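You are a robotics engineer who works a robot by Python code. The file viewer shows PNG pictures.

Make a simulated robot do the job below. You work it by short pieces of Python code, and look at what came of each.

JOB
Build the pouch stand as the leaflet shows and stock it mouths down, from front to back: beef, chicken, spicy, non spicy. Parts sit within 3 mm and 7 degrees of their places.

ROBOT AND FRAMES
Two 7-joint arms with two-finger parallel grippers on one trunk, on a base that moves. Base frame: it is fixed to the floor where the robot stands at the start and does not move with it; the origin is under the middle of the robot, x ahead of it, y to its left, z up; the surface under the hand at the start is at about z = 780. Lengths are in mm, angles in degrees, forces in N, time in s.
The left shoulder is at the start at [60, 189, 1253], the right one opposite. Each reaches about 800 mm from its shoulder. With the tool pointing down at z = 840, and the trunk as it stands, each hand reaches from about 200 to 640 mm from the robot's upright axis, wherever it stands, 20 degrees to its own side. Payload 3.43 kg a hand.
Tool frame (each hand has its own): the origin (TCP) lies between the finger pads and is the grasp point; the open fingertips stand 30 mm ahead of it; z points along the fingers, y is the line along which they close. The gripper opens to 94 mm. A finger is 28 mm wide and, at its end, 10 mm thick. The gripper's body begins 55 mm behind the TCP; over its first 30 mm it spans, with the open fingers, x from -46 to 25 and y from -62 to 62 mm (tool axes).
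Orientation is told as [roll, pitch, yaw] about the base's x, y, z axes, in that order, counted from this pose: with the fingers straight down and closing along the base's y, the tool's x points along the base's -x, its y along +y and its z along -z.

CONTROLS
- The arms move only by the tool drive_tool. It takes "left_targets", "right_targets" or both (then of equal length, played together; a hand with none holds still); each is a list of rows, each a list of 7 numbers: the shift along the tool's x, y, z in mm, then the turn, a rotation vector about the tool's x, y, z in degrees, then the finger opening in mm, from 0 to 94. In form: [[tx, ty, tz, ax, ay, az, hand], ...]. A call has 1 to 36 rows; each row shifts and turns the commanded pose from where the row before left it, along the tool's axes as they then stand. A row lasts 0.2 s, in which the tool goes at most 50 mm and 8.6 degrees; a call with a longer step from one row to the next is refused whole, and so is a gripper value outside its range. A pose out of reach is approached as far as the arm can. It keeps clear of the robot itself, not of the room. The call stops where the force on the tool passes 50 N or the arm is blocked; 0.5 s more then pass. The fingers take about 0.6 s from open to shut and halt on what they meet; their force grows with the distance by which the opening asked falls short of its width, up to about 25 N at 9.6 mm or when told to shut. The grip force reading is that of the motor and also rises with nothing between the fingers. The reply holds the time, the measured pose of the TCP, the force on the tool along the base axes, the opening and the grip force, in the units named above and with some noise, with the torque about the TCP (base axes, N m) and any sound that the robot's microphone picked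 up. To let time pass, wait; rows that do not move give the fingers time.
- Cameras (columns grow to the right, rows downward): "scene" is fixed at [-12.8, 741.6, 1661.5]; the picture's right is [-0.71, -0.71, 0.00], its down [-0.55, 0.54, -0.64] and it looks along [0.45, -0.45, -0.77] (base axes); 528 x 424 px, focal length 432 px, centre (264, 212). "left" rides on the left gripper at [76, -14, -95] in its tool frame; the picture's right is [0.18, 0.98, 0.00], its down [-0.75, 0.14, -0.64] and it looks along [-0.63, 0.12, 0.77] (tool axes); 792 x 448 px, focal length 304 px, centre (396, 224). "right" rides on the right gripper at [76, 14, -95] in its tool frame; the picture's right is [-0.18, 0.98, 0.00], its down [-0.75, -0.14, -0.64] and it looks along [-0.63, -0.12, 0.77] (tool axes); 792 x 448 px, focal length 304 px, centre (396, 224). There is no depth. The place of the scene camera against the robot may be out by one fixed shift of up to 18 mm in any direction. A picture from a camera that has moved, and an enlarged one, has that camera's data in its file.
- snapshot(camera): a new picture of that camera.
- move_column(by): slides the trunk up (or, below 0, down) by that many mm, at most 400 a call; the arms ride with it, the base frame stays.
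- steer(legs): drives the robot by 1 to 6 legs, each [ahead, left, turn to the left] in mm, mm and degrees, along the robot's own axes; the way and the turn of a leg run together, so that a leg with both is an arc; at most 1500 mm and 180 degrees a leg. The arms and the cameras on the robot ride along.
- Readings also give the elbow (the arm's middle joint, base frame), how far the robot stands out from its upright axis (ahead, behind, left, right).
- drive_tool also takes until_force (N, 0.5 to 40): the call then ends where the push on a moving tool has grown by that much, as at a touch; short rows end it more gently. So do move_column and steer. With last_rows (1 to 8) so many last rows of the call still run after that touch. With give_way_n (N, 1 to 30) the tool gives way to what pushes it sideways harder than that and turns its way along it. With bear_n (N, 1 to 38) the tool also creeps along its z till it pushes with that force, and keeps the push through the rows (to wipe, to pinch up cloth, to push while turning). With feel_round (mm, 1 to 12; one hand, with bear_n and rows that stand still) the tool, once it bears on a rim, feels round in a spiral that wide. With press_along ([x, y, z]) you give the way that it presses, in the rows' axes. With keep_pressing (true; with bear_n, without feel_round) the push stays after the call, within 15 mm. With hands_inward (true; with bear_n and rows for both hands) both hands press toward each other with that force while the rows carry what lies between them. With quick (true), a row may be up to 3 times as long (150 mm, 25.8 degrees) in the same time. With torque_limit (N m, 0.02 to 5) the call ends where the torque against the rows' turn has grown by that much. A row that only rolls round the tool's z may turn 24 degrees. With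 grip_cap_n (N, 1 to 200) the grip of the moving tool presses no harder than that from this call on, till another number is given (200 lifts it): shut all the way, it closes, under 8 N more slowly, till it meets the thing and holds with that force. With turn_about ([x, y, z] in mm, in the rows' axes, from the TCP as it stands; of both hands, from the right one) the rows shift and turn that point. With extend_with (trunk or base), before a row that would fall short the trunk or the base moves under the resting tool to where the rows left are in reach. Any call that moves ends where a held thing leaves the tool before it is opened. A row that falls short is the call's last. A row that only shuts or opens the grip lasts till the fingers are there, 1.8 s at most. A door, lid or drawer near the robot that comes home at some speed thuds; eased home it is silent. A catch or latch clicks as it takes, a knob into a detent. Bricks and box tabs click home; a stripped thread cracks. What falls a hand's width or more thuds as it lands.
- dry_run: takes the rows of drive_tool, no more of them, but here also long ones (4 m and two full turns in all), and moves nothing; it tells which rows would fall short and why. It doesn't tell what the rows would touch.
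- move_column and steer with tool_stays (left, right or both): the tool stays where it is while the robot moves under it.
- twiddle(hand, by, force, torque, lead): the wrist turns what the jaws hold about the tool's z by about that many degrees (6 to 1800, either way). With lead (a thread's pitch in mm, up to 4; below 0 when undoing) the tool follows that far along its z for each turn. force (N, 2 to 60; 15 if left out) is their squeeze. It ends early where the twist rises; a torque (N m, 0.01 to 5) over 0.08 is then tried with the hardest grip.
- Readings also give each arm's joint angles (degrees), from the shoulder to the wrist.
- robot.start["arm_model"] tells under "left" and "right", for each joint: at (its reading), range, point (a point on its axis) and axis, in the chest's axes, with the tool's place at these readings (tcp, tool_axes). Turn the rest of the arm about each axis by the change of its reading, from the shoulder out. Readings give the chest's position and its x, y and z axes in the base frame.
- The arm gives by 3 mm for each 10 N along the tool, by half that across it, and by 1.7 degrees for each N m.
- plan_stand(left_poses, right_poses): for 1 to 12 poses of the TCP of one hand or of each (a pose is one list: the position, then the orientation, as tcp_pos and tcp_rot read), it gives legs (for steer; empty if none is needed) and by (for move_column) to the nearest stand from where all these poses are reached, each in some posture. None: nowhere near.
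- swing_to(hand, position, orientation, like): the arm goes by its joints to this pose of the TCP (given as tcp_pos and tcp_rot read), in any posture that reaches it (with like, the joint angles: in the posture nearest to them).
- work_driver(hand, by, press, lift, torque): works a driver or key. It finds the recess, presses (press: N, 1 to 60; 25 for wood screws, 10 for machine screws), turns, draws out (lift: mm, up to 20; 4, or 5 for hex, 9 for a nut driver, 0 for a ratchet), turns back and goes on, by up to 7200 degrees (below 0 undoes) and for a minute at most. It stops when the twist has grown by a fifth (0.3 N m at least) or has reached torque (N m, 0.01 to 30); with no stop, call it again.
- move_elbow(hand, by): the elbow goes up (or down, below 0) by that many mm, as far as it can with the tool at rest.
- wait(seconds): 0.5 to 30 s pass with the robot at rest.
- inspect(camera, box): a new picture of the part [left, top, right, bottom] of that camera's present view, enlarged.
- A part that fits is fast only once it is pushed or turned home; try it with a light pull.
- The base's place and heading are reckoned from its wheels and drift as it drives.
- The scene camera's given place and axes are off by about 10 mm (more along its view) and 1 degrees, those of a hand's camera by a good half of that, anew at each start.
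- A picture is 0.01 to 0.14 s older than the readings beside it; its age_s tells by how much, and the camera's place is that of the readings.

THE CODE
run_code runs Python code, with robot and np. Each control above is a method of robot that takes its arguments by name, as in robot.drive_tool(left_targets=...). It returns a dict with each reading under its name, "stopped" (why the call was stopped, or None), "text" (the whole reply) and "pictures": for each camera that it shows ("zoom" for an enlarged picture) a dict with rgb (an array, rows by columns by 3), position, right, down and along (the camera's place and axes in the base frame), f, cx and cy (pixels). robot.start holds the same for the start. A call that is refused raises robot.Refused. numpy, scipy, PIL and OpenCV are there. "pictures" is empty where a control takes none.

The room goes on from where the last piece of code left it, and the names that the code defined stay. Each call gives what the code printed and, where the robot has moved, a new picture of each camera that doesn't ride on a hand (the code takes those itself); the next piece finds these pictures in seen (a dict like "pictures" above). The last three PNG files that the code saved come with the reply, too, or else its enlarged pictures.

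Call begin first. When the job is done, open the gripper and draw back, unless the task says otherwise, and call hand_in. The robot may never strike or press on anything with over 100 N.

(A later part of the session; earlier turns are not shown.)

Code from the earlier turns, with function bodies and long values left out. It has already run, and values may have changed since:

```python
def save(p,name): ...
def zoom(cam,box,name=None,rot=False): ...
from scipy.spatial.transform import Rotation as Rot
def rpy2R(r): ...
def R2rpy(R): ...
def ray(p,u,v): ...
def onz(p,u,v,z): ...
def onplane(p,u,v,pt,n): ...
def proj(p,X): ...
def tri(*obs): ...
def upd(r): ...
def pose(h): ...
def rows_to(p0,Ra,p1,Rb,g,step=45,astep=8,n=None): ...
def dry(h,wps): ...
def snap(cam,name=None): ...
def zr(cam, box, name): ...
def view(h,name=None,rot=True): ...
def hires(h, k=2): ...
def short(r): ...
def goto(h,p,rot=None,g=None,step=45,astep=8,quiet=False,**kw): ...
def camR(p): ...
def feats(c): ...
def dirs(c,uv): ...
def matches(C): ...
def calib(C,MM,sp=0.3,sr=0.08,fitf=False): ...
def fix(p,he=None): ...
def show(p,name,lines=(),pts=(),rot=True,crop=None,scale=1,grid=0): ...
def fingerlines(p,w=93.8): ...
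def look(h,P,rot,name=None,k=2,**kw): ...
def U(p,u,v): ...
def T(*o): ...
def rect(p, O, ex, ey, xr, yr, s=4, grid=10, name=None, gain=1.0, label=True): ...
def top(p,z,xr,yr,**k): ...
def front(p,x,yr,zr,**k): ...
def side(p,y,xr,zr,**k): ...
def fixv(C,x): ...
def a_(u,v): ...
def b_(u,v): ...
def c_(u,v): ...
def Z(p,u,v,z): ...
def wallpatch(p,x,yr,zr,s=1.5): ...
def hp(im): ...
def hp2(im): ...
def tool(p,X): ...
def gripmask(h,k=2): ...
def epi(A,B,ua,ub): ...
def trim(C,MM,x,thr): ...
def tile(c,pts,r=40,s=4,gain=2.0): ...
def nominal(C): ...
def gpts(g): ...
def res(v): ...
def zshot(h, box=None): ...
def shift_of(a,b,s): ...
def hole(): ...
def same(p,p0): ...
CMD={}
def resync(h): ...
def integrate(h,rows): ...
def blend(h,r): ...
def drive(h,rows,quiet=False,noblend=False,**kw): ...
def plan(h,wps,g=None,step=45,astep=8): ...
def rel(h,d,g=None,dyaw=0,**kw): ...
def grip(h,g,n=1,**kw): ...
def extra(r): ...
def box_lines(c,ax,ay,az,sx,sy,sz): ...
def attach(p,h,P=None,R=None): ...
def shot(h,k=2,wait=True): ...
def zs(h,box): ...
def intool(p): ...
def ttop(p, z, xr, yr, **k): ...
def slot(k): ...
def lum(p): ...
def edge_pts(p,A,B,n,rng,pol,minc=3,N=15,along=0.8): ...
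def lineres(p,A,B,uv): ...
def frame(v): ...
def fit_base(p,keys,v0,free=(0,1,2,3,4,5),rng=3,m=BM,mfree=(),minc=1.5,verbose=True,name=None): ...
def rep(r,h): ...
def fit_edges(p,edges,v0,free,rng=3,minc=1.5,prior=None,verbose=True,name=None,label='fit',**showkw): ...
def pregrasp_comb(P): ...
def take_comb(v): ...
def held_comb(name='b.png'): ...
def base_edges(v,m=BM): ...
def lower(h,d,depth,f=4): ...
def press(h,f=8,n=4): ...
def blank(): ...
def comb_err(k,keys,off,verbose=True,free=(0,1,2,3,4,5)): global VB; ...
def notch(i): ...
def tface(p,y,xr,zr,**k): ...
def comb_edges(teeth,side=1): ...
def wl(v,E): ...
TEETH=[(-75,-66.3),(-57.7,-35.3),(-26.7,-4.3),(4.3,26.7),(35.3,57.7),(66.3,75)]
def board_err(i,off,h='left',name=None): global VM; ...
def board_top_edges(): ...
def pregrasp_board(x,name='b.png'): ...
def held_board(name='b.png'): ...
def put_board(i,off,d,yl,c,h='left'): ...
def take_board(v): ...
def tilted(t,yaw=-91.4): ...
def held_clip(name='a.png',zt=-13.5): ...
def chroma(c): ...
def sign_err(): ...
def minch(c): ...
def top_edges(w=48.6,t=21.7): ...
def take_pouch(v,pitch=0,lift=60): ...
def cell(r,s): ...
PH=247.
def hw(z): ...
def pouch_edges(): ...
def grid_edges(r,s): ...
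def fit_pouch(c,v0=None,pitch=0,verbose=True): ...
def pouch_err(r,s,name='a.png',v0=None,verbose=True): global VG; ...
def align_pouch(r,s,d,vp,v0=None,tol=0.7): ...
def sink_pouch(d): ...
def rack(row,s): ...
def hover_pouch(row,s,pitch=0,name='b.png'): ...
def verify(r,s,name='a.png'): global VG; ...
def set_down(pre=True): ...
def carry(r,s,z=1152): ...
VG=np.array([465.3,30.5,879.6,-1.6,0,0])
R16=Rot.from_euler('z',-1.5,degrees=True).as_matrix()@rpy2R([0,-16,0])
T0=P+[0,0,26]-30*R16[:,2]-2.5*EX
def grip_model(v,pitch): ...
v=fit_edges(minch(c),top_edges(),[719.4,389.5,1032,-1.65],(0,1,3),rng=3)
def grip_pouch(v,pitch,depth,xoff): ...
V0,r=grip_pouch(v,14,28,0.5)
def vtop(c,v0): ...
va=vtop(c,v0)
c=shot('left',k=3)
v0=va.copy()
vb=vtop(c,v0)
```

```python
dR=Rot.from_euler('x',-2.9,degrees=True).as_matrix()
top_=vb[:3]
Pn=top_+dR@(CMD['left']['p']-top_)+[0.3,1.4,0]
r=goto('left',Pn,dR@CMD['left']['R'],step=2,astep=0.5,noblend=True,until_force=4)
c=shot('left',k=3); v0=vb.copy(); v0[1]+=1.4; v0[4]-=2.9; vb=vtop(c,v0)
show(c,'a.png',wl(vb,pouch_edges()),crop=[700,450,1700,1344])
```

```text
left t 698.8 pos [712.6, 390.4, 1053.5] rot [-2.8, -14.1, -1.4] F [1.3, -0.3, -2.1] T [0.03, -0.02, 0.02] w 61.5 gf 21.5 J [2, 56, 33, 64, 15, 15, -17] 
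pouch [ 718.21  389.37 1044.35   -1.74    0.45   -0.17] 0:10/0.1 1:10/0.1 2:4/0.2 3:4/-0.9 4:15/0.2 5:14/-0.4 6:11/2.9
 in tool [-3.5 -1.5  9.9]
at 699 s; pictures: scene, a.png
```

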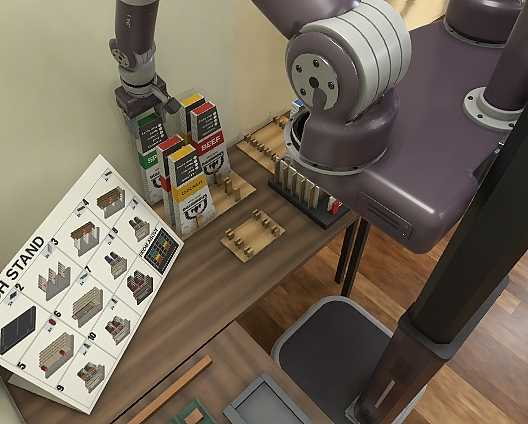

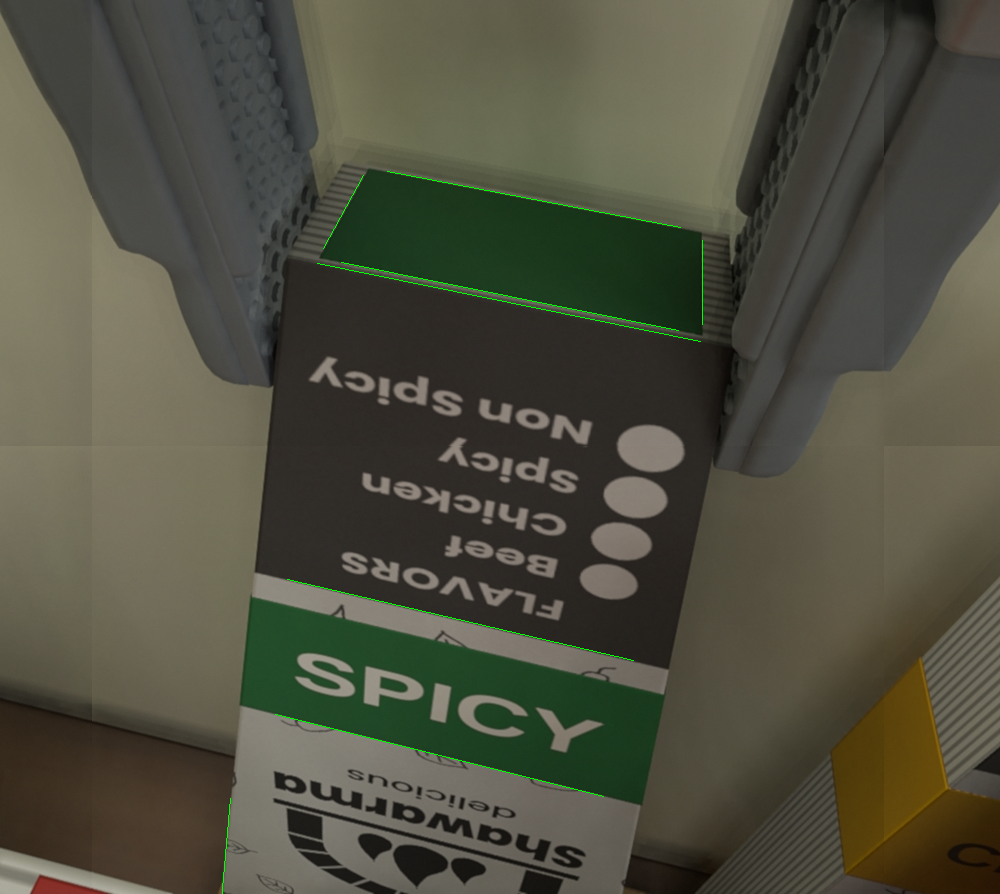

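```python
r=rel('left',[0,0,-14.5],step=1.2,until_force=2.5)
r=upd(robot.wait(seconds=0.5)); rep(r,'left')
for i in range(4):
    if r['left_mean force'][2]>-0.3: break
    r=rel('left',[0,0,-1.0],quiet=True); r=upd(robot.wait(seconds=0.5)); rep(r,'left')
grip('left',66,n=3,quiet=True); grip('left',80,n=2,quiet=True)
r=rel('left',[0,0,44],step=10,quiet=True)
r=goto('left',T0+[0,-2,0],R16,step=6,astep=1.5,until_force=3)
c=shot('left',k=2); v=fit_edges(minch(c),top_edges(),[719,389.5,1032,-1.65],(0,1,3),rng=4,name='a.png',crop=[400,200,1200,800])
```

```text
(resync)
left t 702.2 pos [711.5, 391.7, 1042.3] rot [-2.7, -14.2, -1.2] F [0.0, 0.9, -0.4] T [0.04, -0.07, -0.03] w 61.5 gf 21.0 J [3, 57, 33, 62, 15, 14, -18] STOP stopped in row 12 (left hand): the force on the tool changed by as much as was asked; the 
left t 702.8 pos [711.2, 391.6, 1042.3] rot [-2.7, -14.3, -1.2] F [0.37, 0.22, -0.95] T [0.02, 0.01, 0.01] w 61.5 gf 20.8 J [3, 57, 33, 62, 15, 14, -18] 
left t 703.5 pos [711.2, 391.6, 1042.3] rot [-2.7, -14.3, -1.2] F [0.2, 0.84, -0.34] T [0.04, -0.04, 0.02] w 61.5 gf 21.2 J [3, 57, 33, 62, 15, 14, -18] 
left t 704.3 pos [711.1, 391.5, 1042.3] rot [-2.7, -14.3, -1.2] F [0.29, 1.64, 2.55] T [0.03, -0.02, 0.0] w 61.5 gf 20.5 J [3, 57, 33, 62, 15, 14, -18] 
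left t 709.1 pos [709.2, 389.7, 1084.1] rot [-0.3, -16.1, -1.4] F [0.3, -0.2, -0.1] T [0.04, -0.02, -0.02] w 79.5 gf 0.0 J [1, 49, 33, 70, 5, 12, -7] 
fit [ 718.14  392.75 1032.     -1.74    0.      0.  ] 0:10/-0.1 1:10/0.1 2:4/0.1 3:4/-0.2
at 710 s; pictures: scene, a.png
```

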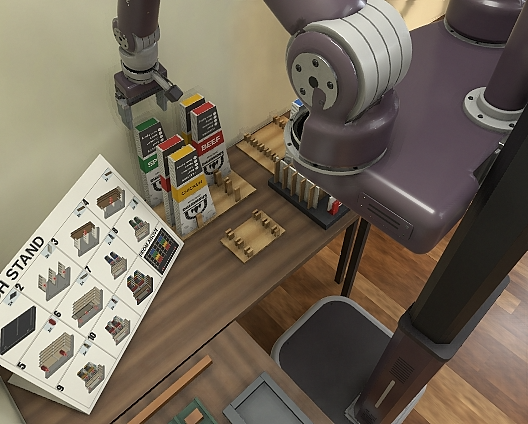

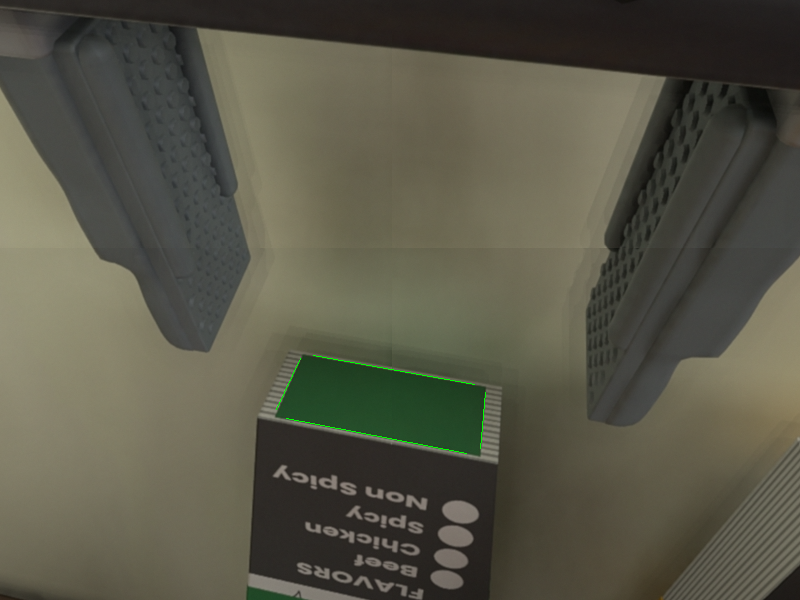

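```python
V0,r=grip_pouch(v,16,26,6.5)
c=shot('left',k=3); va=vtop(c,np.array(V0(c))); show(c,'a.png',wl(va,pouch_edges()),crop=[700,450,1700,1344]); zoom('scene',[90,20,250,180],'b.png')
```

```text
left t 712.5 pos [718.0, 393.1, 1035.3] rot [-0.3, -16.1, -1.4] F [-0.4, -0.1, -0.1] T [-0.01, -0.01, 0.0] w 79.5 gf 0.1 J [2, 59, 32, 63, 6, 11, -8] 
left t 714.3 pos [716.9, 392.8, 1035.8] rot [0.1, -15.8, -1.7] F [-0.03, -0.4, 0.21] T [0.03, 0.0, 0.03] w 62.6 gf 25.0 J [2, 59, 31, 63, 4, 11, -7] 
left t 715.0 pos [717.0, 393.0, 1035.8] rot [0.1, -15.8, -1.7] F [0.17, -0.05, 0.39] T [0.02, -0.02, 0.06] w 62.6 gf 25.3 J [2, 59, 31, 63, 4, 11, -7] 
left t 716.1 pos [718.1, 392.8, 1042.1] rot [0.1, -15.8, -1.7] F [0.5, 1.0, -1.7] T [0.0, -0.02, 0.0] w 62.6 gf 25.0 J [2, 58, 31, 64, 4, 12, -7] 
left t 717.6 pos [718.5, 393.0, 1042.5] rot [0.1, -15.8, -1.7] F [0.0, 0.24, -2.12] T [0.01, 0.02, -0.01] w 62.6 gf 25.2 J [2, 58, 31, 64, 4, 12, -7] 
pouch [ 717.43  392.89 1039.7    -1.99   -0.09   -0.44] 0:10/-0.0 1:10/0.1 2:4/1.2 3:4/-0.1 4:15/0.2 5:15/-0.4 6:12/3.0
 in tool [-0.1  0.1  3.3]
at 718 s; pictures: scene, a.png, b.png
```

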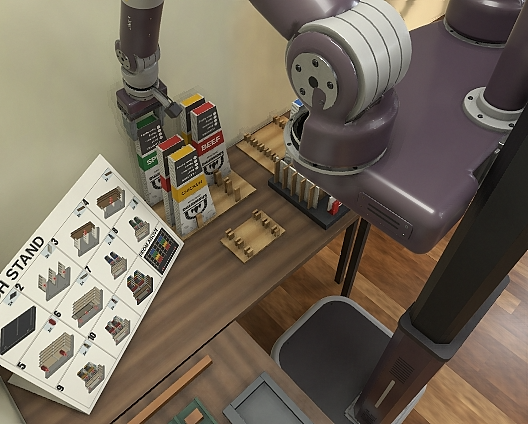

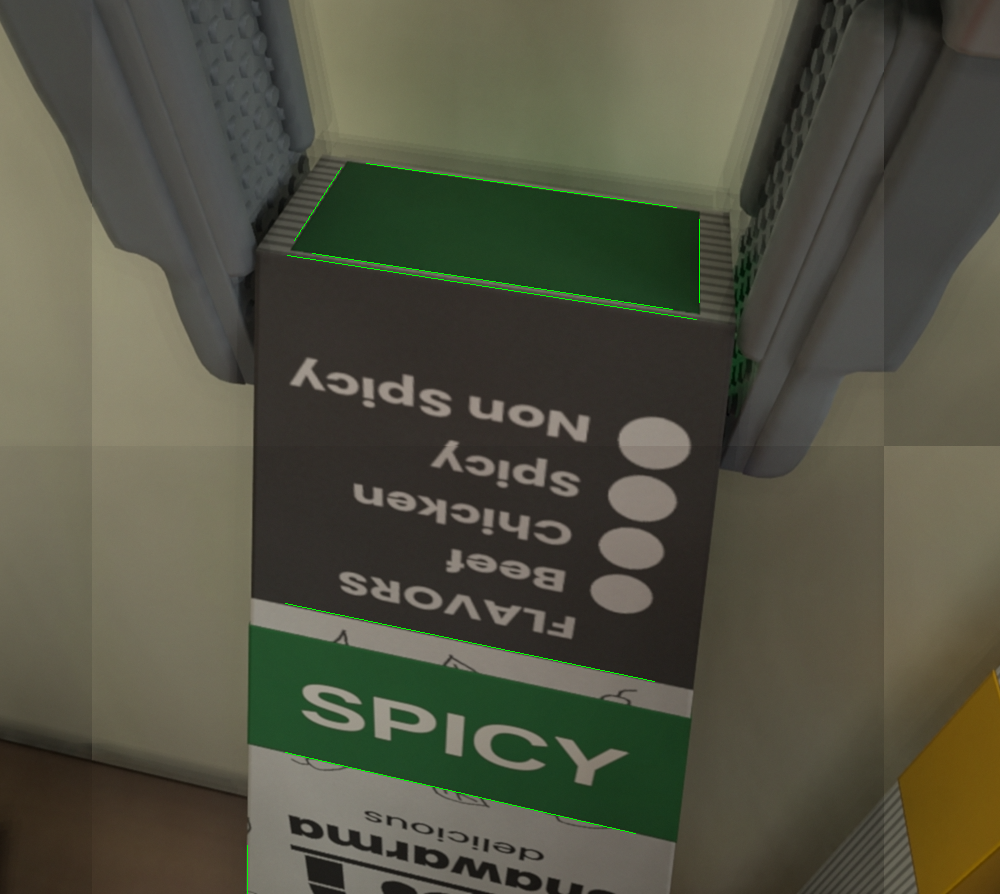

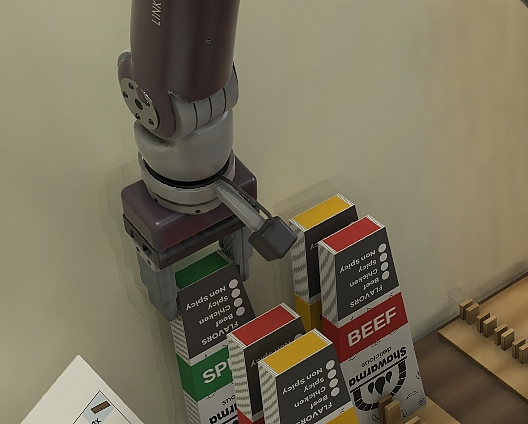

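```python
r=rel('left',[-1.5,0,22],step=4,until_force=4); r=upd(robot.wait(seconds=1)); rep(r,'left')
assert abs(r['left_opening']-62.6)<0.3 if 'left_opening' in r else True
r=rel('left',[0,0,50],step=5,until_force=4); assert not r['stopped']
r=upd(robot.wait(seconds=1)); rep(r,'left')
print([k for k in r.keys()])
c=shot('left',k=3); vb=vtop(c,np.array(V0(c))); show(c,'a.png',wl(vb,pouch_edges()),crop=[700,450,1700,1344]); zoom('scene',[90,0,290,230],'b.png')
```

```text
left t 719.8 pos [716.1, 393.7, 1065.7] rot [0.1, -15.8, -1.7] F [-1.2, 0.2, -3.1] T [-0.03, -0.04, -0.02] w 62.6 gf 24.8 J [2, 54, 32, 67, 4, 12, -7] 
left t 720.8 pos [716.3, 394.0, 1065.6] rot [0.1, -15.8, -1.7] F [0.06, 0.04, -2.32] T [0.06, 0.0, -0.02] w 62.6 gf 24.8 J [2, 54, 32, 66, 4, 12, -7] 
left t 723.3 pos [716.8, 393.1, 1115.1] rot [0.1, -15.8, -1.7] F [-0.1, 0.1, -1.9] T [-0.03, 0.0, 0.02] w 62.6 gf 24.4 J [2, 46, 31, 71, 3, 16, -6] 
left t 724.3 pos [716.4, 393.2, 1114.3] rot [0.1, -15.8, -1.7] F [0.06, 0.04, -2.56] T [0.02, 0.0, 0.01] w 62.6 gf 25.1 J [2, 46, 31, 72, 3, 16, -6] 
['stopped', 'text', 't', 'left_tcp_pos', 'left_tcp_rot', 'left_ft_force', 'left_mean force', 'left_torque', 'left_gripper_width', 'left_gripper_force', 'left_joint angles', 'left_elbow', 'right_tcp_pos', 'right_tcp_rot', 'right_ft_force', 'right_mean force', 'right_torque', 'right_gripper_width', 'right_gripper_force', 'right_joint angles', 'right_elbow', 'trunk travel left (down, up)', 'robot x, y, heading', 'stands out', 'chest position', 'chest axes', 'pictures']
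pouch [ 715.66  392.92 1111.74   -2.     -0.13   -0.91] 0:10/0.0 1:10/0.0 2:4/1.0 3:4/-0.2 4:15/0.2 5:15/-0.3 6:12/3.0
 in tool [0.1 0.1 3.2]
at 725 s; pictures: scene, a.png, b.png
```

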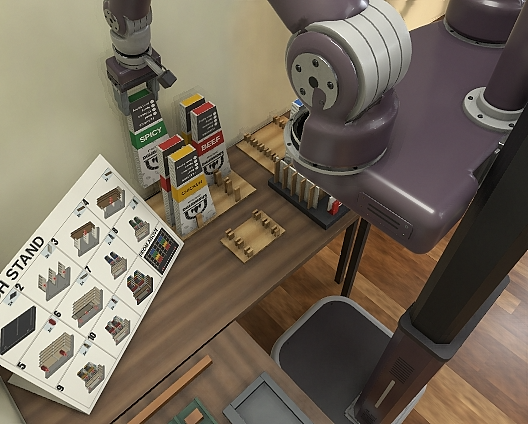

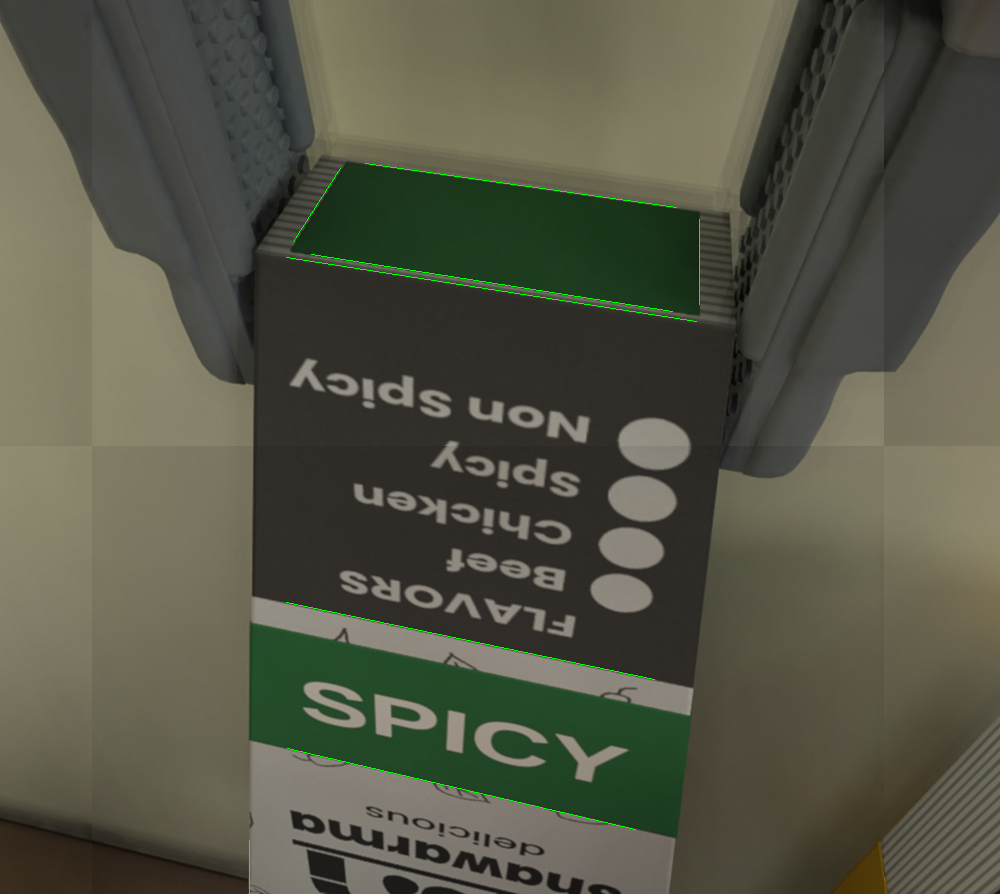

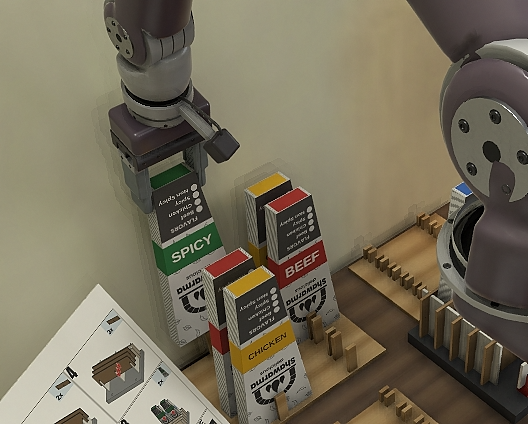

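```python
Rh=CMD['left']['R'].copy()
C=cell(3,1)
dry('left',[([695,393,1120],Rh),([690,393,1322],Rh),([560,300,1322],Rh),([458,90,1322],Rh),([458,90,1150],Rh)])
def chk(r,w):
    assert not r['stopped'] and abs(r['left_gripper_width']-w)<0.5
w0=62.6
chk(goto('left',[697,393,1125],Rh,step=6,until_force=4),w0)
chk(goto('left',[690,393,1322],Rh,step=12),w0)
chk(goto('left',[560,300,1322],Rh,step=14),w0)
chk(goto('left',[456,90,1322],Rh,step=14),w0)
c=shot('left',k=3); vb=fit_pouch(c,V0(c)); show(c,'a.png',wl(vb,pouch_edges()),scale=0.6)
```

```text
every row is in reach
left t 726.2 pos [696.8, 395.4, 1126.9] rot [0.1, -15.8, -1.7] F [-0.8, -0.4, -2.1] T [0.04, 0.01, 0.0] w 62.6 gf 25.6 J [2, 41, 34, 76, 4, 14, -6] 
left t 730.1 pos [691.5, 393.5, 1321.9] rot [0.1, -15.8, -1.7] F [1.0, 0.6, -3.1] T [0.04, 0.03, -0.02] w 62.6 gf 24.8 J [2, 19, 24, 84, 1, 37, -4] 
left t 733.0 pos [560.3, 299.0, 1321.0] rot [0.1, -15.8, -1.7] F [1.0, -0.9, -3.1] T [0.02, -0.01, 0.01] w 62.6 gf 25.0 J [-16, -3, 32, 109, -8, 28, 21] 
left t 737.4 pos [457.0, 89.5, 1323.8] rot [0.1, -15.8, -1.7] F [-0.5, 0.6, -4.0] T [-0.03, -0.01, 0.0] w 62.6 gf 25.2 J [-57, 3, 32, 98, -21, 39, 71] 
pouch [ 457.13   90.1  1318.8    -2.06   -0.19   -0.31] 0:10/-0.0 1:10/0.0 2:4/0.9 3:4/-0.2 4:5/0.0 7:15/0.2 8:14/-0.3 9:12/3.1
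at 738 s; pictures: scene, a.png
```

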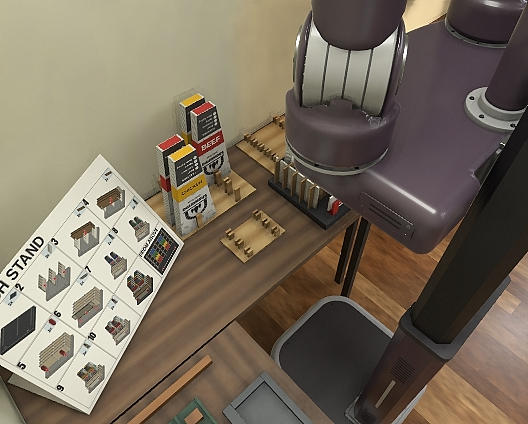

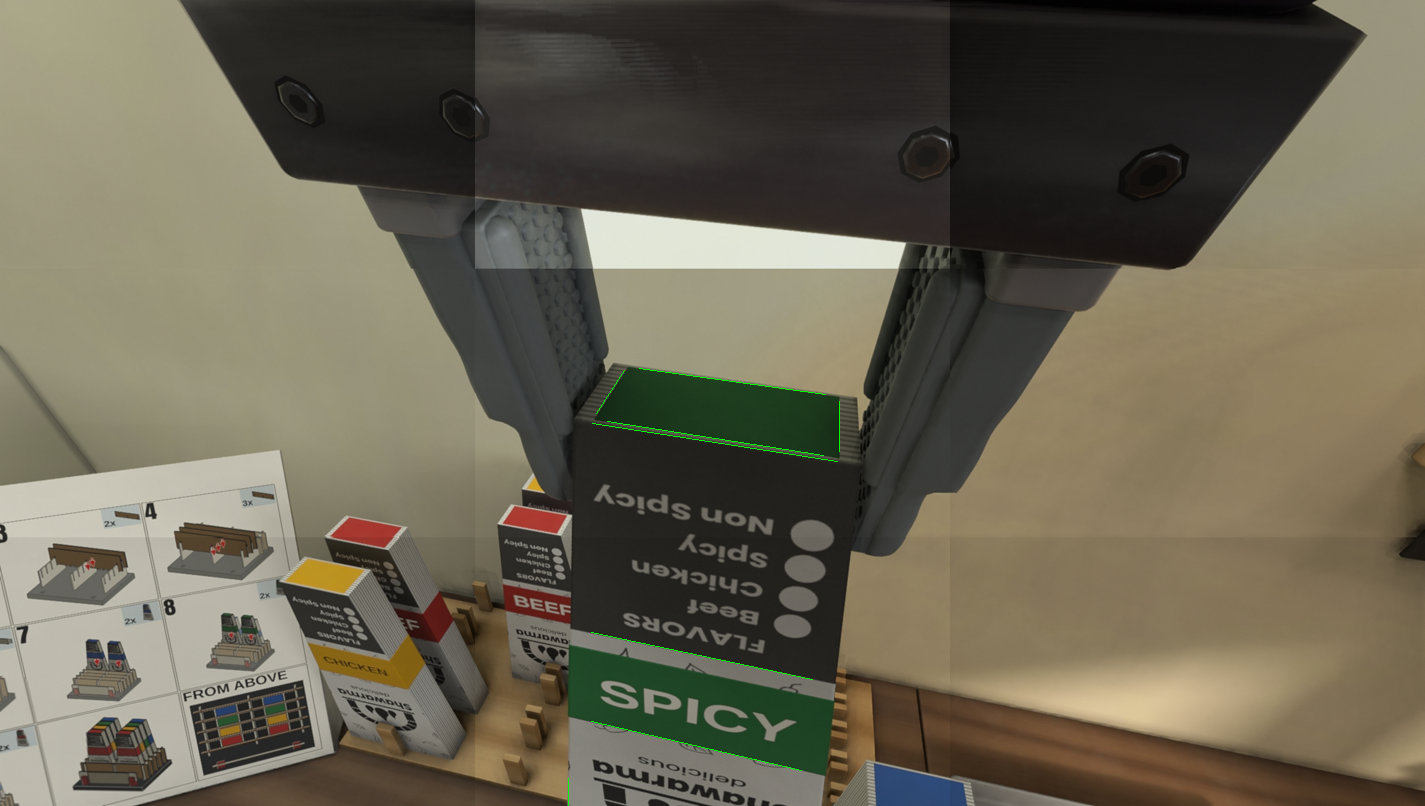

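```python
chk(goto('left',[456,90,1160],Rh,step=12),w0)
r=upd(robot.wait(seconds=0.5)); rep(r,'right'); print(r['left_elbow'],r['right_elbow'], CMD['right']['p'])
RR=Rot.from_euler('z',48,degrees=True).as_matrix()@rpy2R([0,-8,0])
dry('right',[([330,-150,1120],RR),([350,-55,1045],RR)])
```

```text
left t 741.1 pos [456.3, 90.5, 1160.6] rot [0.1, -15.8, -1.7] F [-0.6, 0.5, -2.6] T [0.01, 0.02, 0.04] w 62.6 gf 24.6 J [-57, 17, 52, 87, -42, 20, 94] 
right t 741.6 pos [288.3, -224.7, 1276.2] rot [0.1, 0.1, -30.1] F [-0.14, 0.06, 0.06] T [0.02, -0.01, -0.01] w 93.9 gf 0.1 J [71, 4, 15, 135, 0, 26, -41] 
[321.5, 214.7, 1590.1] [239.5, -83.3, 1707.3] [ 288.1 -224.7 1276.2]
right hand would fall short: row 2 (row 2: joint 3, 7 at its end (1 is at the shoulder); short by 52.0 mm and 0.0 degrees; another posture of the arm reaches the last pose; with extend_with the robot looks for a place from which the rows are in reach)
at 742 s; pictures: scene
```

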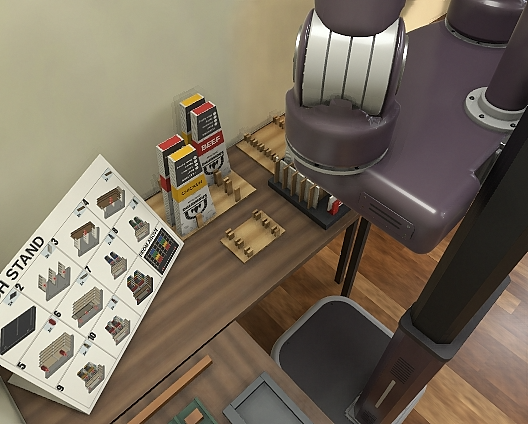

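```python
print([ (j['range']) for j in robot.start['arm_model']['left']['joints']] if 'joints' in robot.start['arm_model']['left'] else robot.start['arm_model']['left'])
for P_,yw,pt in [([350,-70,1080],30,0),([350,-70,1080],20,0),([360,-90,1080],35,0),([350,-70,1080],30,-8),([350,-70,1080],30,8),([370,-120,1080],40,0),([350,-40,1080],15,0)]:
    RR=Rot.from_euler('z',yw,degrees=True).as_matrix()@rpy2R([0,-pt,0])
    print(P_,yw,pt,end=': '); dry('right',[([340,-190,1200],[0,0,0]),(P_,RR)])
```

```text
{'at': [15.16, 3.48, 20.69, 126.11, -0.01, 29.72, -15.16], 'range': [[-129.0, 129.0], [-18.0, 155.0], [-26.0, 95.0], [2.0, 147.0], [-164.0, 164.0], [-115.0, 55.0], [-172.0, 172.0]], 'point': [[58.9, 188.3, -99.5], [58.8, 188.2, 0.5], [67.9, 190.7, 159.0], [161.1, 215.9, 289.8], [231.6, 235.0, 231.9], [319.8, 259.0, 72.2], [319.9, 259.0, 2.2]], 'axis': [[-0.001, -0.0005, 1.0], [-0.2616, 0.9652, 0.0002], [-0.2616, 0.9652, 0.0002], [-0.2616, 0.9652, 0.0002], [-0.4794, -0.1301, 0.8679], [-0.2615, 0.9652, 0.0003], [-0.0009, -0.0005, 1.0]], 'slides': [False, False, False, False, False, False, False], 'tcp': [320.0, 259.1, -132.8], 'tool_axes': [[-1.0, 0.0, -0.0009], [0.0, 1.0, 0.0005], [0.0009, 0.0005, -1.0]]}
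[350, -70, 1080] 30 0: every row is in reach
[350, -70, 1080] 20 0: every row is in reach
[360, -90, 1080] 35 0: every row is in reach
[350, -70, 1080] 30 -8: every row is in reach
[350, -70, 1080] 30 8: right hand would fall short: row 2 (row 2: joint 2, 3, 7 at its end (1 is at the shoulder); short by 13.0 mm and 2.0 degrees; another posture of the arm reaches the last pose; with extend_with the robot looks for a place from which the rows are in reach)
[370, -120, 1080] 40 0: every row is in reach
[350, -40, 1080] 15 0: every row is in reach
at 742 s; pictures: scene
```

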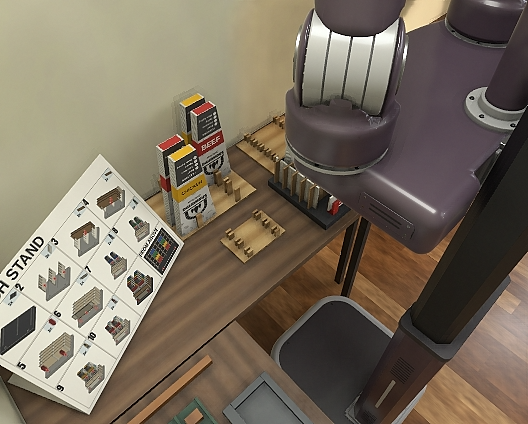

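```python
goto('right',[340,-190,1200],[0,0,0],g=4,step=30)
goto('right',[350,-70,1080],[0,0,15],step=20,until_force=5)
chk(goto('left',[C[0]-2.5,90,1142],Rh,step=5,until_force=3),w0)
cl=shot('left',k=3); vb=fit_pouch(cl,V0(cl))
cr=shot('right',k=3); show(cr,'a.png',wl(vb,pouch_edges())+[(l,(255,0,255)) for l in wl(VG,grid_edges(3,1))],scale=0.7)
```

```text
right t 742.9 pos [339.8, -192.1, 1199.7] rot [0.0, 0.3, 0.0] F [0.8, -0.6, 0.2] T [0.02, -0.04, 0.03] w 3.4 gf 0.0 J [56, 14, 25, 133, -2, 8, -55] 
right t 750.8 pos [352.4, -68.2, 1079.5] rot [0.1, -0.1, 14.9] F [0.1, -0.5, 0.4] T [-0.01, -0.01, 0.01] w 3.4 gf 0.0 J [28, 30, 49, 126, 0, -25, -43] 
left t 753.1 pos [480.4, 88.7, 1141.8] rot [0.1, -15.8, -1.7] F [0.4, 0.1, -2.4] T [0.0, -0.01, -0.03] w 62.6 gf 25.0 J [-54, 22, 49, 85, -43, 19, 93] 
pouch [ 481.65   89.73 1138.57   -1.92    0.      1.37] 0:10/-0.0 1:10/-0.0 2:4/1.4 3:4/-0.2 4:2/0.0 7:15/0.2 8:14/-0.4 9:11/0.3
at 754 s; pictures: scene, a.png
```

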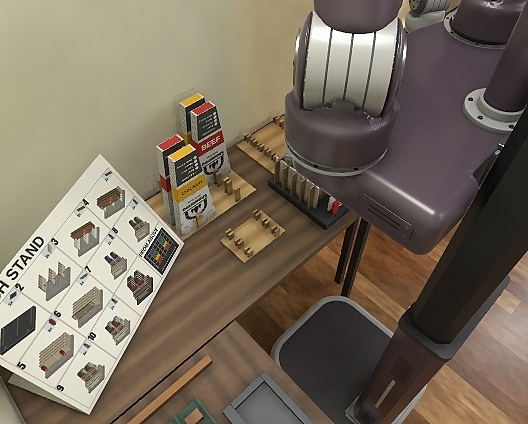

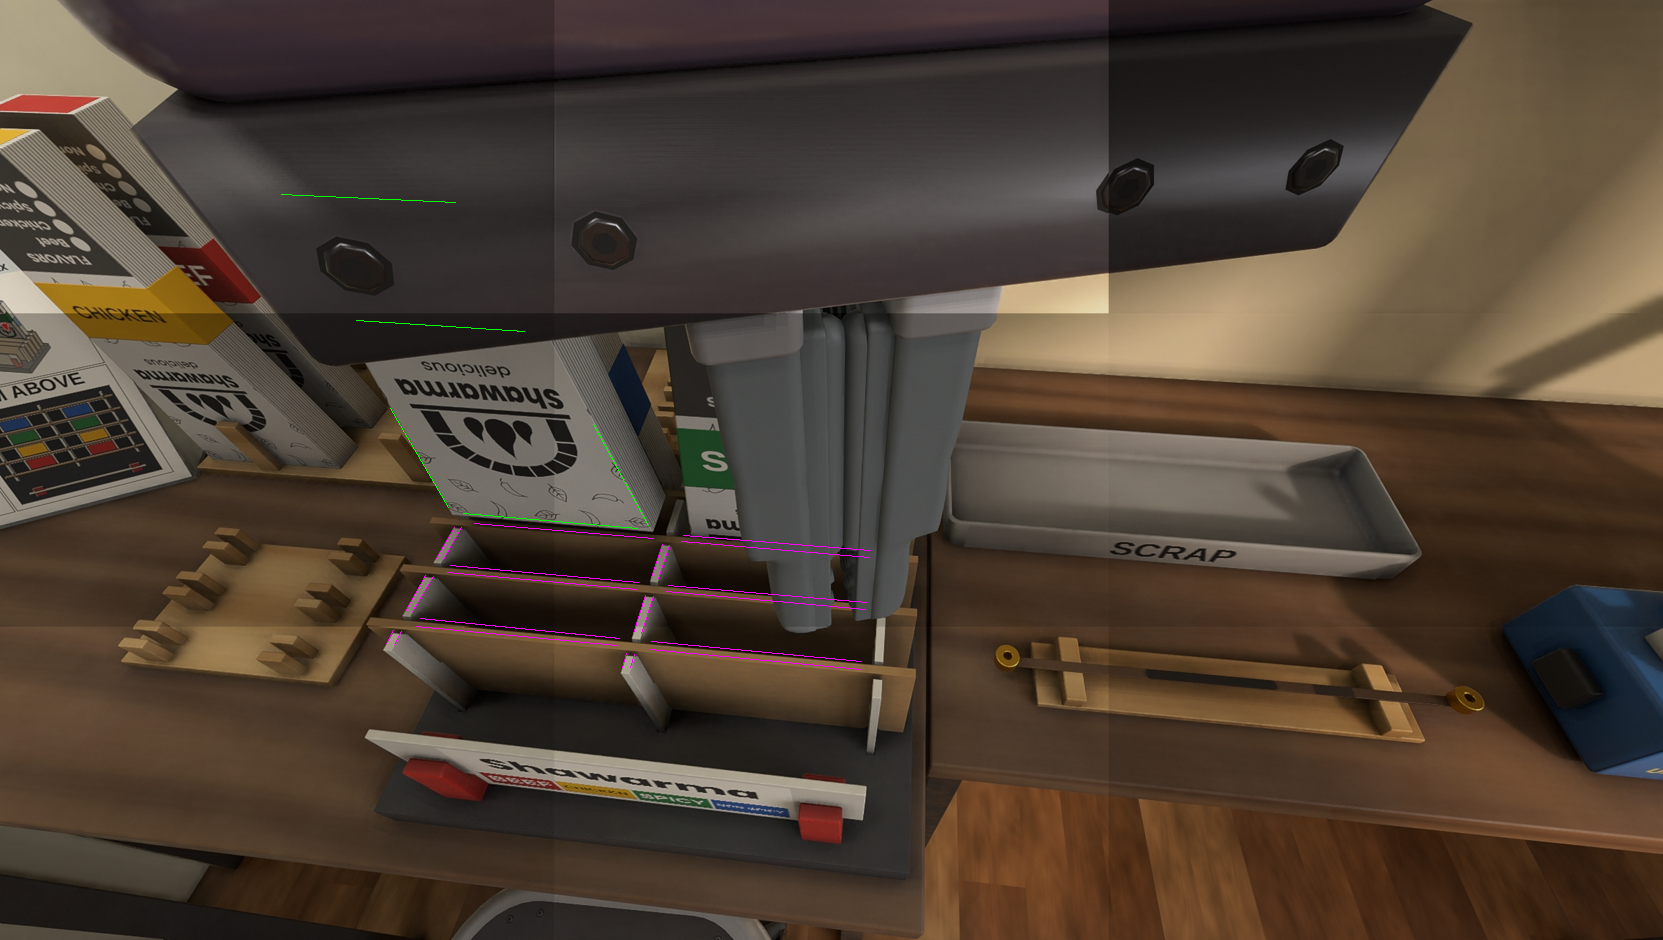

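```python
def grid_edges_r(r,s,ymin=-110):
    E=[]
    for i in range(0,r):
        x=-62+31*i
        for y0,y1 in((8,60),(60,110),(-55,-8)):
            E+=[((x-2,y0,0),(x-2,y1,0),(1,0,0),1)]
            if i<r-1: E+=[((x+2,y0,0),(x+2,y1,0),(1,0,0),-1)]
    for i in range(0,r):
        a,b=TEETH[i]
        for k in(0,1):
            E+=[((a+1,k*118+2,0),(b-1,k*118+2,0),(0,1,0),-1)]
    return E
def foot_edges():
    return [((-12,hw(-170),-170),(-12,hw(-243),-243),(0,1,0),-1),((-12,-48,-PH),(-12,48,-PH),(0,0,-1),-1),((-12,-hw(-170),-170),(-12,-hw(-243),-243),(0,-1,0),-1),((-10,-hw(-PH),-PH),(10,-hw(-PH),-PH),(0,0,-1),-1)]
VGr=fit_edges(cr,grid_edges_r(3,1),VG[:4],(0,1,2,3),rng=3,label='gridR')
v0=vb.copy(); v0[2]=VGr[2]+(vb[2]-879.4); v0[5]=0.3
vf=fit_edges(cr,foot_edges(),v0,(0,1),rng=4,label='footR')
o,R=frame(VGr); tgt=o+R@[-46.5+31*2,59,0]; op,Rp=frame(vf); print(tgt-(op+Rp@[0,0,-PH]))
show(cr,'a.png',wl(vf,foot_edges())+[(l,(255,0,255)) for l in wl(VGr,grid_edges_r(3,1))],crop=[500,480,1100,1000],scale=2)
show(cl,'b.png',wl(vb,pouch_edges()),crop=[850,550,1550,1344],scale=1.3)
```

```text
gridR [463.73  28.97 881.66  -1.46   0.     0.  ] 0:13/-0.3 1:12/0.2 2:12/-0.3 3:12/0.8 4:11/-0.2 5:11/0.3 6:12/-0.1 7:12/0.2 8:12/-0.0 9:12/0.2 10:11/-0.1 11:11/0.2 14:8/-1.5 15:3/0.2 16:3/3.6 17:5/-0.2 18:5/2.9 19:5/-0.1 20:5/2.9
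footR [ 480.51   91.72 1140.84   -1.92    0.      0.3 ] 0:15/1.1 1:3/0.1 2:14/-0.1
[  1.5  -4.2 -12.2]
at 754 s; pictures: a.png, b.png
```

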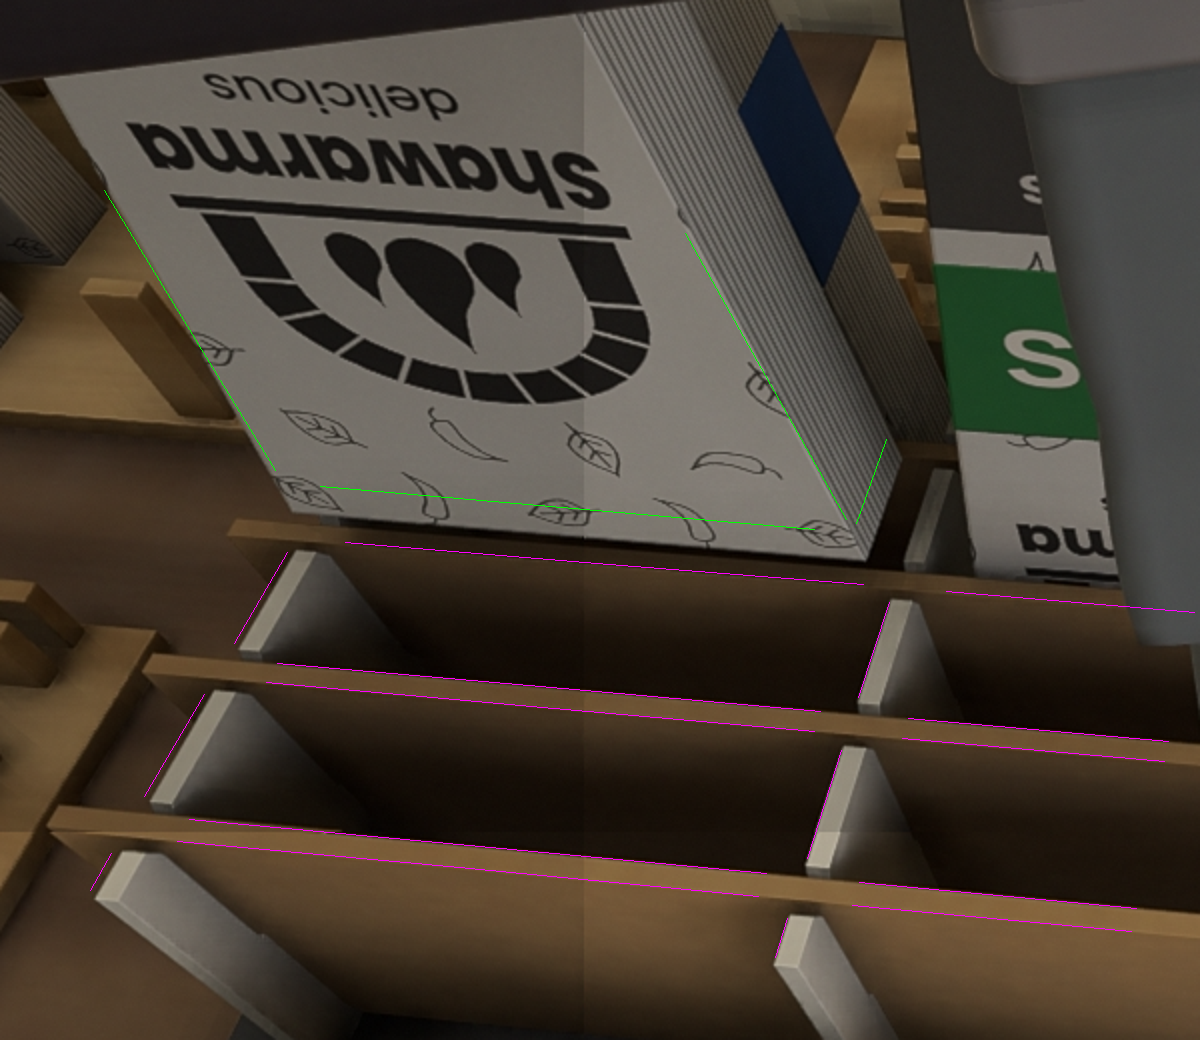

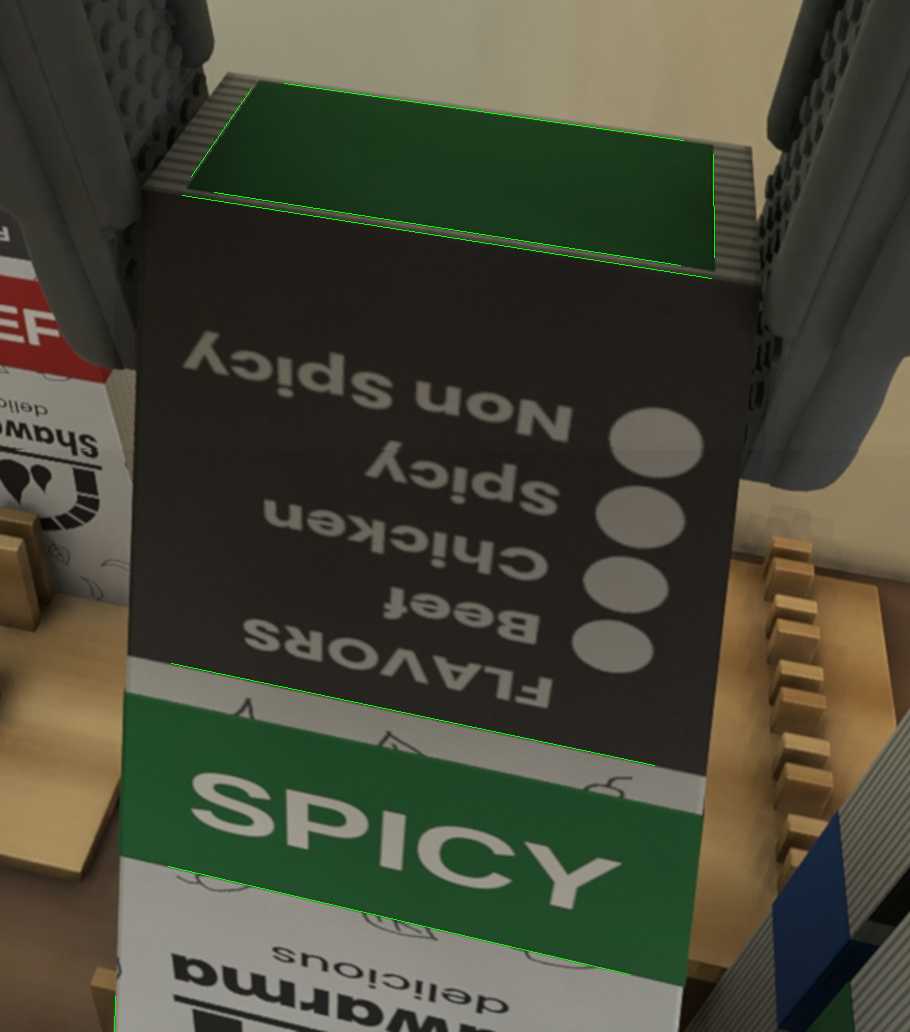

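```python
def both_err(r,s,pitch0=None,name='a.png',verbose=True,ge=None):
    global VGr
    cl=shot('left',k=3); v0=np.array(V0(cl))
    if pitch0 is not None: v0[5]=pitch0
    vb=fit_edges(minch(cl),pouch_edges()[:4]+pouch_edges()[7:],v0,range(6),rng=4,prior=[.02,.02,.02,.02,.05,.05],label='pouchL',verbose=verbose)
    cr=shot('right',k=3,wait=False); GE=ge or grid_edges_r(r,s)
    VGr=fit_edges(cr,GE,[465.3,30.5,879.4,-1.55],(0,1,3),rng=3,label='gridR',verbose=verbose)
    vf=fit_edges(cr,foot_edges(),vb,(0,1),rng=4,label='footR',verbose=verbose)
    o,R=frame(VGr); tgt=o+R@[-46.5+31*(r-1),59*s,0]
    op,Rp=frame(vf); dr=tgt-(op+Rp@[0,0,-PH]); op,Rp=frame(vb); dl=tgt-(op+Rp@[0,0,-PH])
    with np.printoptions(precision=2): print('err by right cam',dr,'by left cam',dl,'ypr',vb[3:])
    if name:
        L=wl(vf,foot_edges()); show(cr,name,L+[(l,(255,0,255)) for l in wl(VGr,GE)],crop=CROP,scale=1.6)
    return dr,vb,vf
CROP=[500,480,1100,1000]
dr,vb,vf=both_err(3,1,1.4)
upd(robot.wait(seconds=4))
dr,vb,vf=both_err(3,1,vb[5])
```

```text
pouchL [ 481.63   89.76 1138.59   -1.9     0.02    1.37] 0:10/-0.0 1:10/0.0 2:4/1.6 3:4/-0.1 4:15/0.2 5:14/-0.4 6:11/0.1
gridR [464.83  29.71 879.4   -1.51   0.     0.  ] 0:13/-0.9 1:13/-0.3 2:12/-0.8 3:12/0.3 4:11/-0.6 5:11/-0.0 6:12/0.1 7:13/0.4 8:12/0.1 9:12/0.4 10:11/0.3 11:11/0.5 14:8/-0.6 15:3/-0.1 16:3/1.2 17:5/-0.4 18:5/0.5 19:5/-0.4 20:5/0.6
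footR [ 480.29   88.26 1138.59   -1.9     0.02    1.37] 0:15/0.1 1:15/-0.2 2:15/-0.1 3:5/-0.4
err by right cam [  7.49  -0.25 -12.26] by left cam [  6.15  -1.76 -12.26] ypr [-1.9   0.02  1.37]
pouchL [ 481.66   89.76 1138.57   -1.95   -0.04    1.42] 0:10/-0.0 1:10/0.0 2:4/1.5 3:4/-0.2 4:15/0.3 5:15/-0.5 6:12/0.2
gridR [464.84  29.7  879.4   -1.51   0.     0.  ] 0:12/-0.7 1:13/-0.3 2:12/-0.9 3:12/0.3 4:11/-0.6 5:11/-0.0 6:12/0.1 7:12/0.5 8:12/0.1 9:12/0.4 10:11/0.2 11:11/0.5 14:7/-0.7 15:3/-0.1 16:3/1.2 17:5/-0.5 18:5/0.5 19:5/-0.4 20:5/0.5
footR [ 480.37   88.45 1138.57   -1.95   -0.04    1.42] 0:15/0.2 1:15/-0.2 2:15/-0.2 3:5/-0.4
err by right cam [  7.64  -0.23 -12.24] by left cam [  6.35  -1.54 -12.24] ypr [-1.95 -0.04  1.42]
at 759 s; pictures: scene, a.png
```

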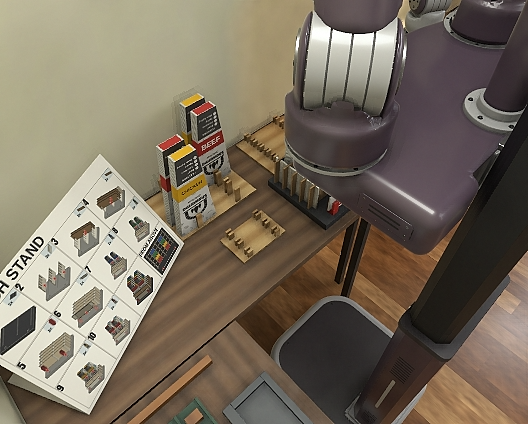

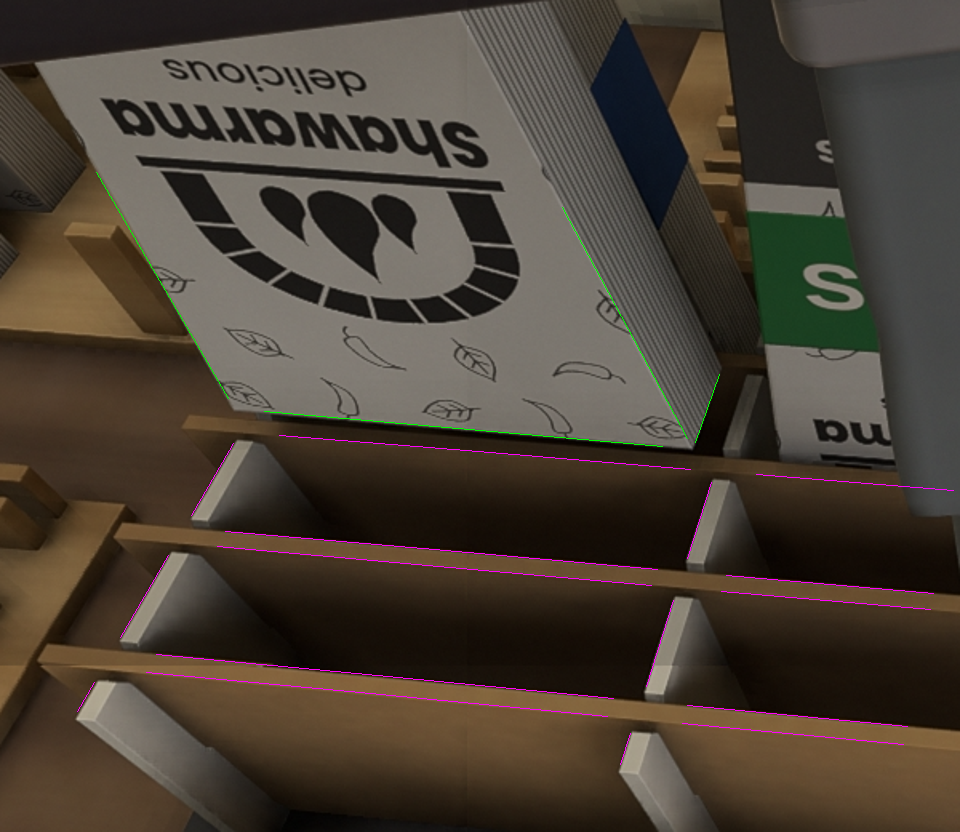

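```python
def correct(dr,vb,vf,h=3,yawt=-1.6):
    op,Rp=frame(vb); bot=op+Rp@[0,0,-PH]
    Rd=Rot.from_euler('z',yawt,degrees=True).as_matrix(); rv=Rot.from_matrix(Rd@Rp.T).as_rotvec(degrees=True)
    rv[np.abs(rv)<0.3]=0; dR=Rot.from_rotvec(rv,degrees=True).as_matrix()
    P=bot+dR@(CMD['left']['p']-bot)+[dr[0],dr[1],dr[2]+h]
    return goto('left',P,dR@CMD['left']['R'],step=2,astep=0.4,noblend=True,until_force=3)
correct(dr+[-0.4,-0.2,0],vb,vf,h=4)
dr,vb,vf=both_err(3,1,0.2)
```

```text
left t 760.6 pos [482.4, 88.1, 1133.9] rot [0.1, -17.1, -1.3] F [0.6, -1.2, -1.9] T [0.0, 0.0, -0.01] w 62.6 gf 24.9 J [-54, 22, 53, 81, -47, 19, 98] 
pouchL [ 483.09   89.29 1130.26   -1.75   -0.11    0.38] 0:10/0.0 1:10/-0.0 2:4/0.5 3:4/-0.4 4:15/0.3 5:15/-0.5 6:12/0.3
gridR [464.82  29.77 879.4   -1.47   0.     0.  ] 0:13/-0.6 1:13/-0.1 2:12/-0.7 3:12/0.5 4:11/-0.6 5:11/0.0 6:13/0.2 7:13/0.5 8:12/0.2 9:12/0.5 10:11/0.3 11:11/0.5 12:11/-1.0 13:9/-0.9 14:8/-0.7 15:3/-0.1 16:3/1.2 17:5/-0.5 18:5/0.5 19:5/-0.2 20:5/0.6
footR [ 481.32   88.17 1130.26   -1.75   -0.11    0.38] 0:15/0.2 1:15/-0.1 2:15/-0.4 3:4/-0.6
err by right cam [ 2.19  0.63 -3.87] by left cam [ 0.42 -0.49 -3.87] ypr [-1.75 -0.11  0.38]
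at 761 s; pictures: scene, a.png
```

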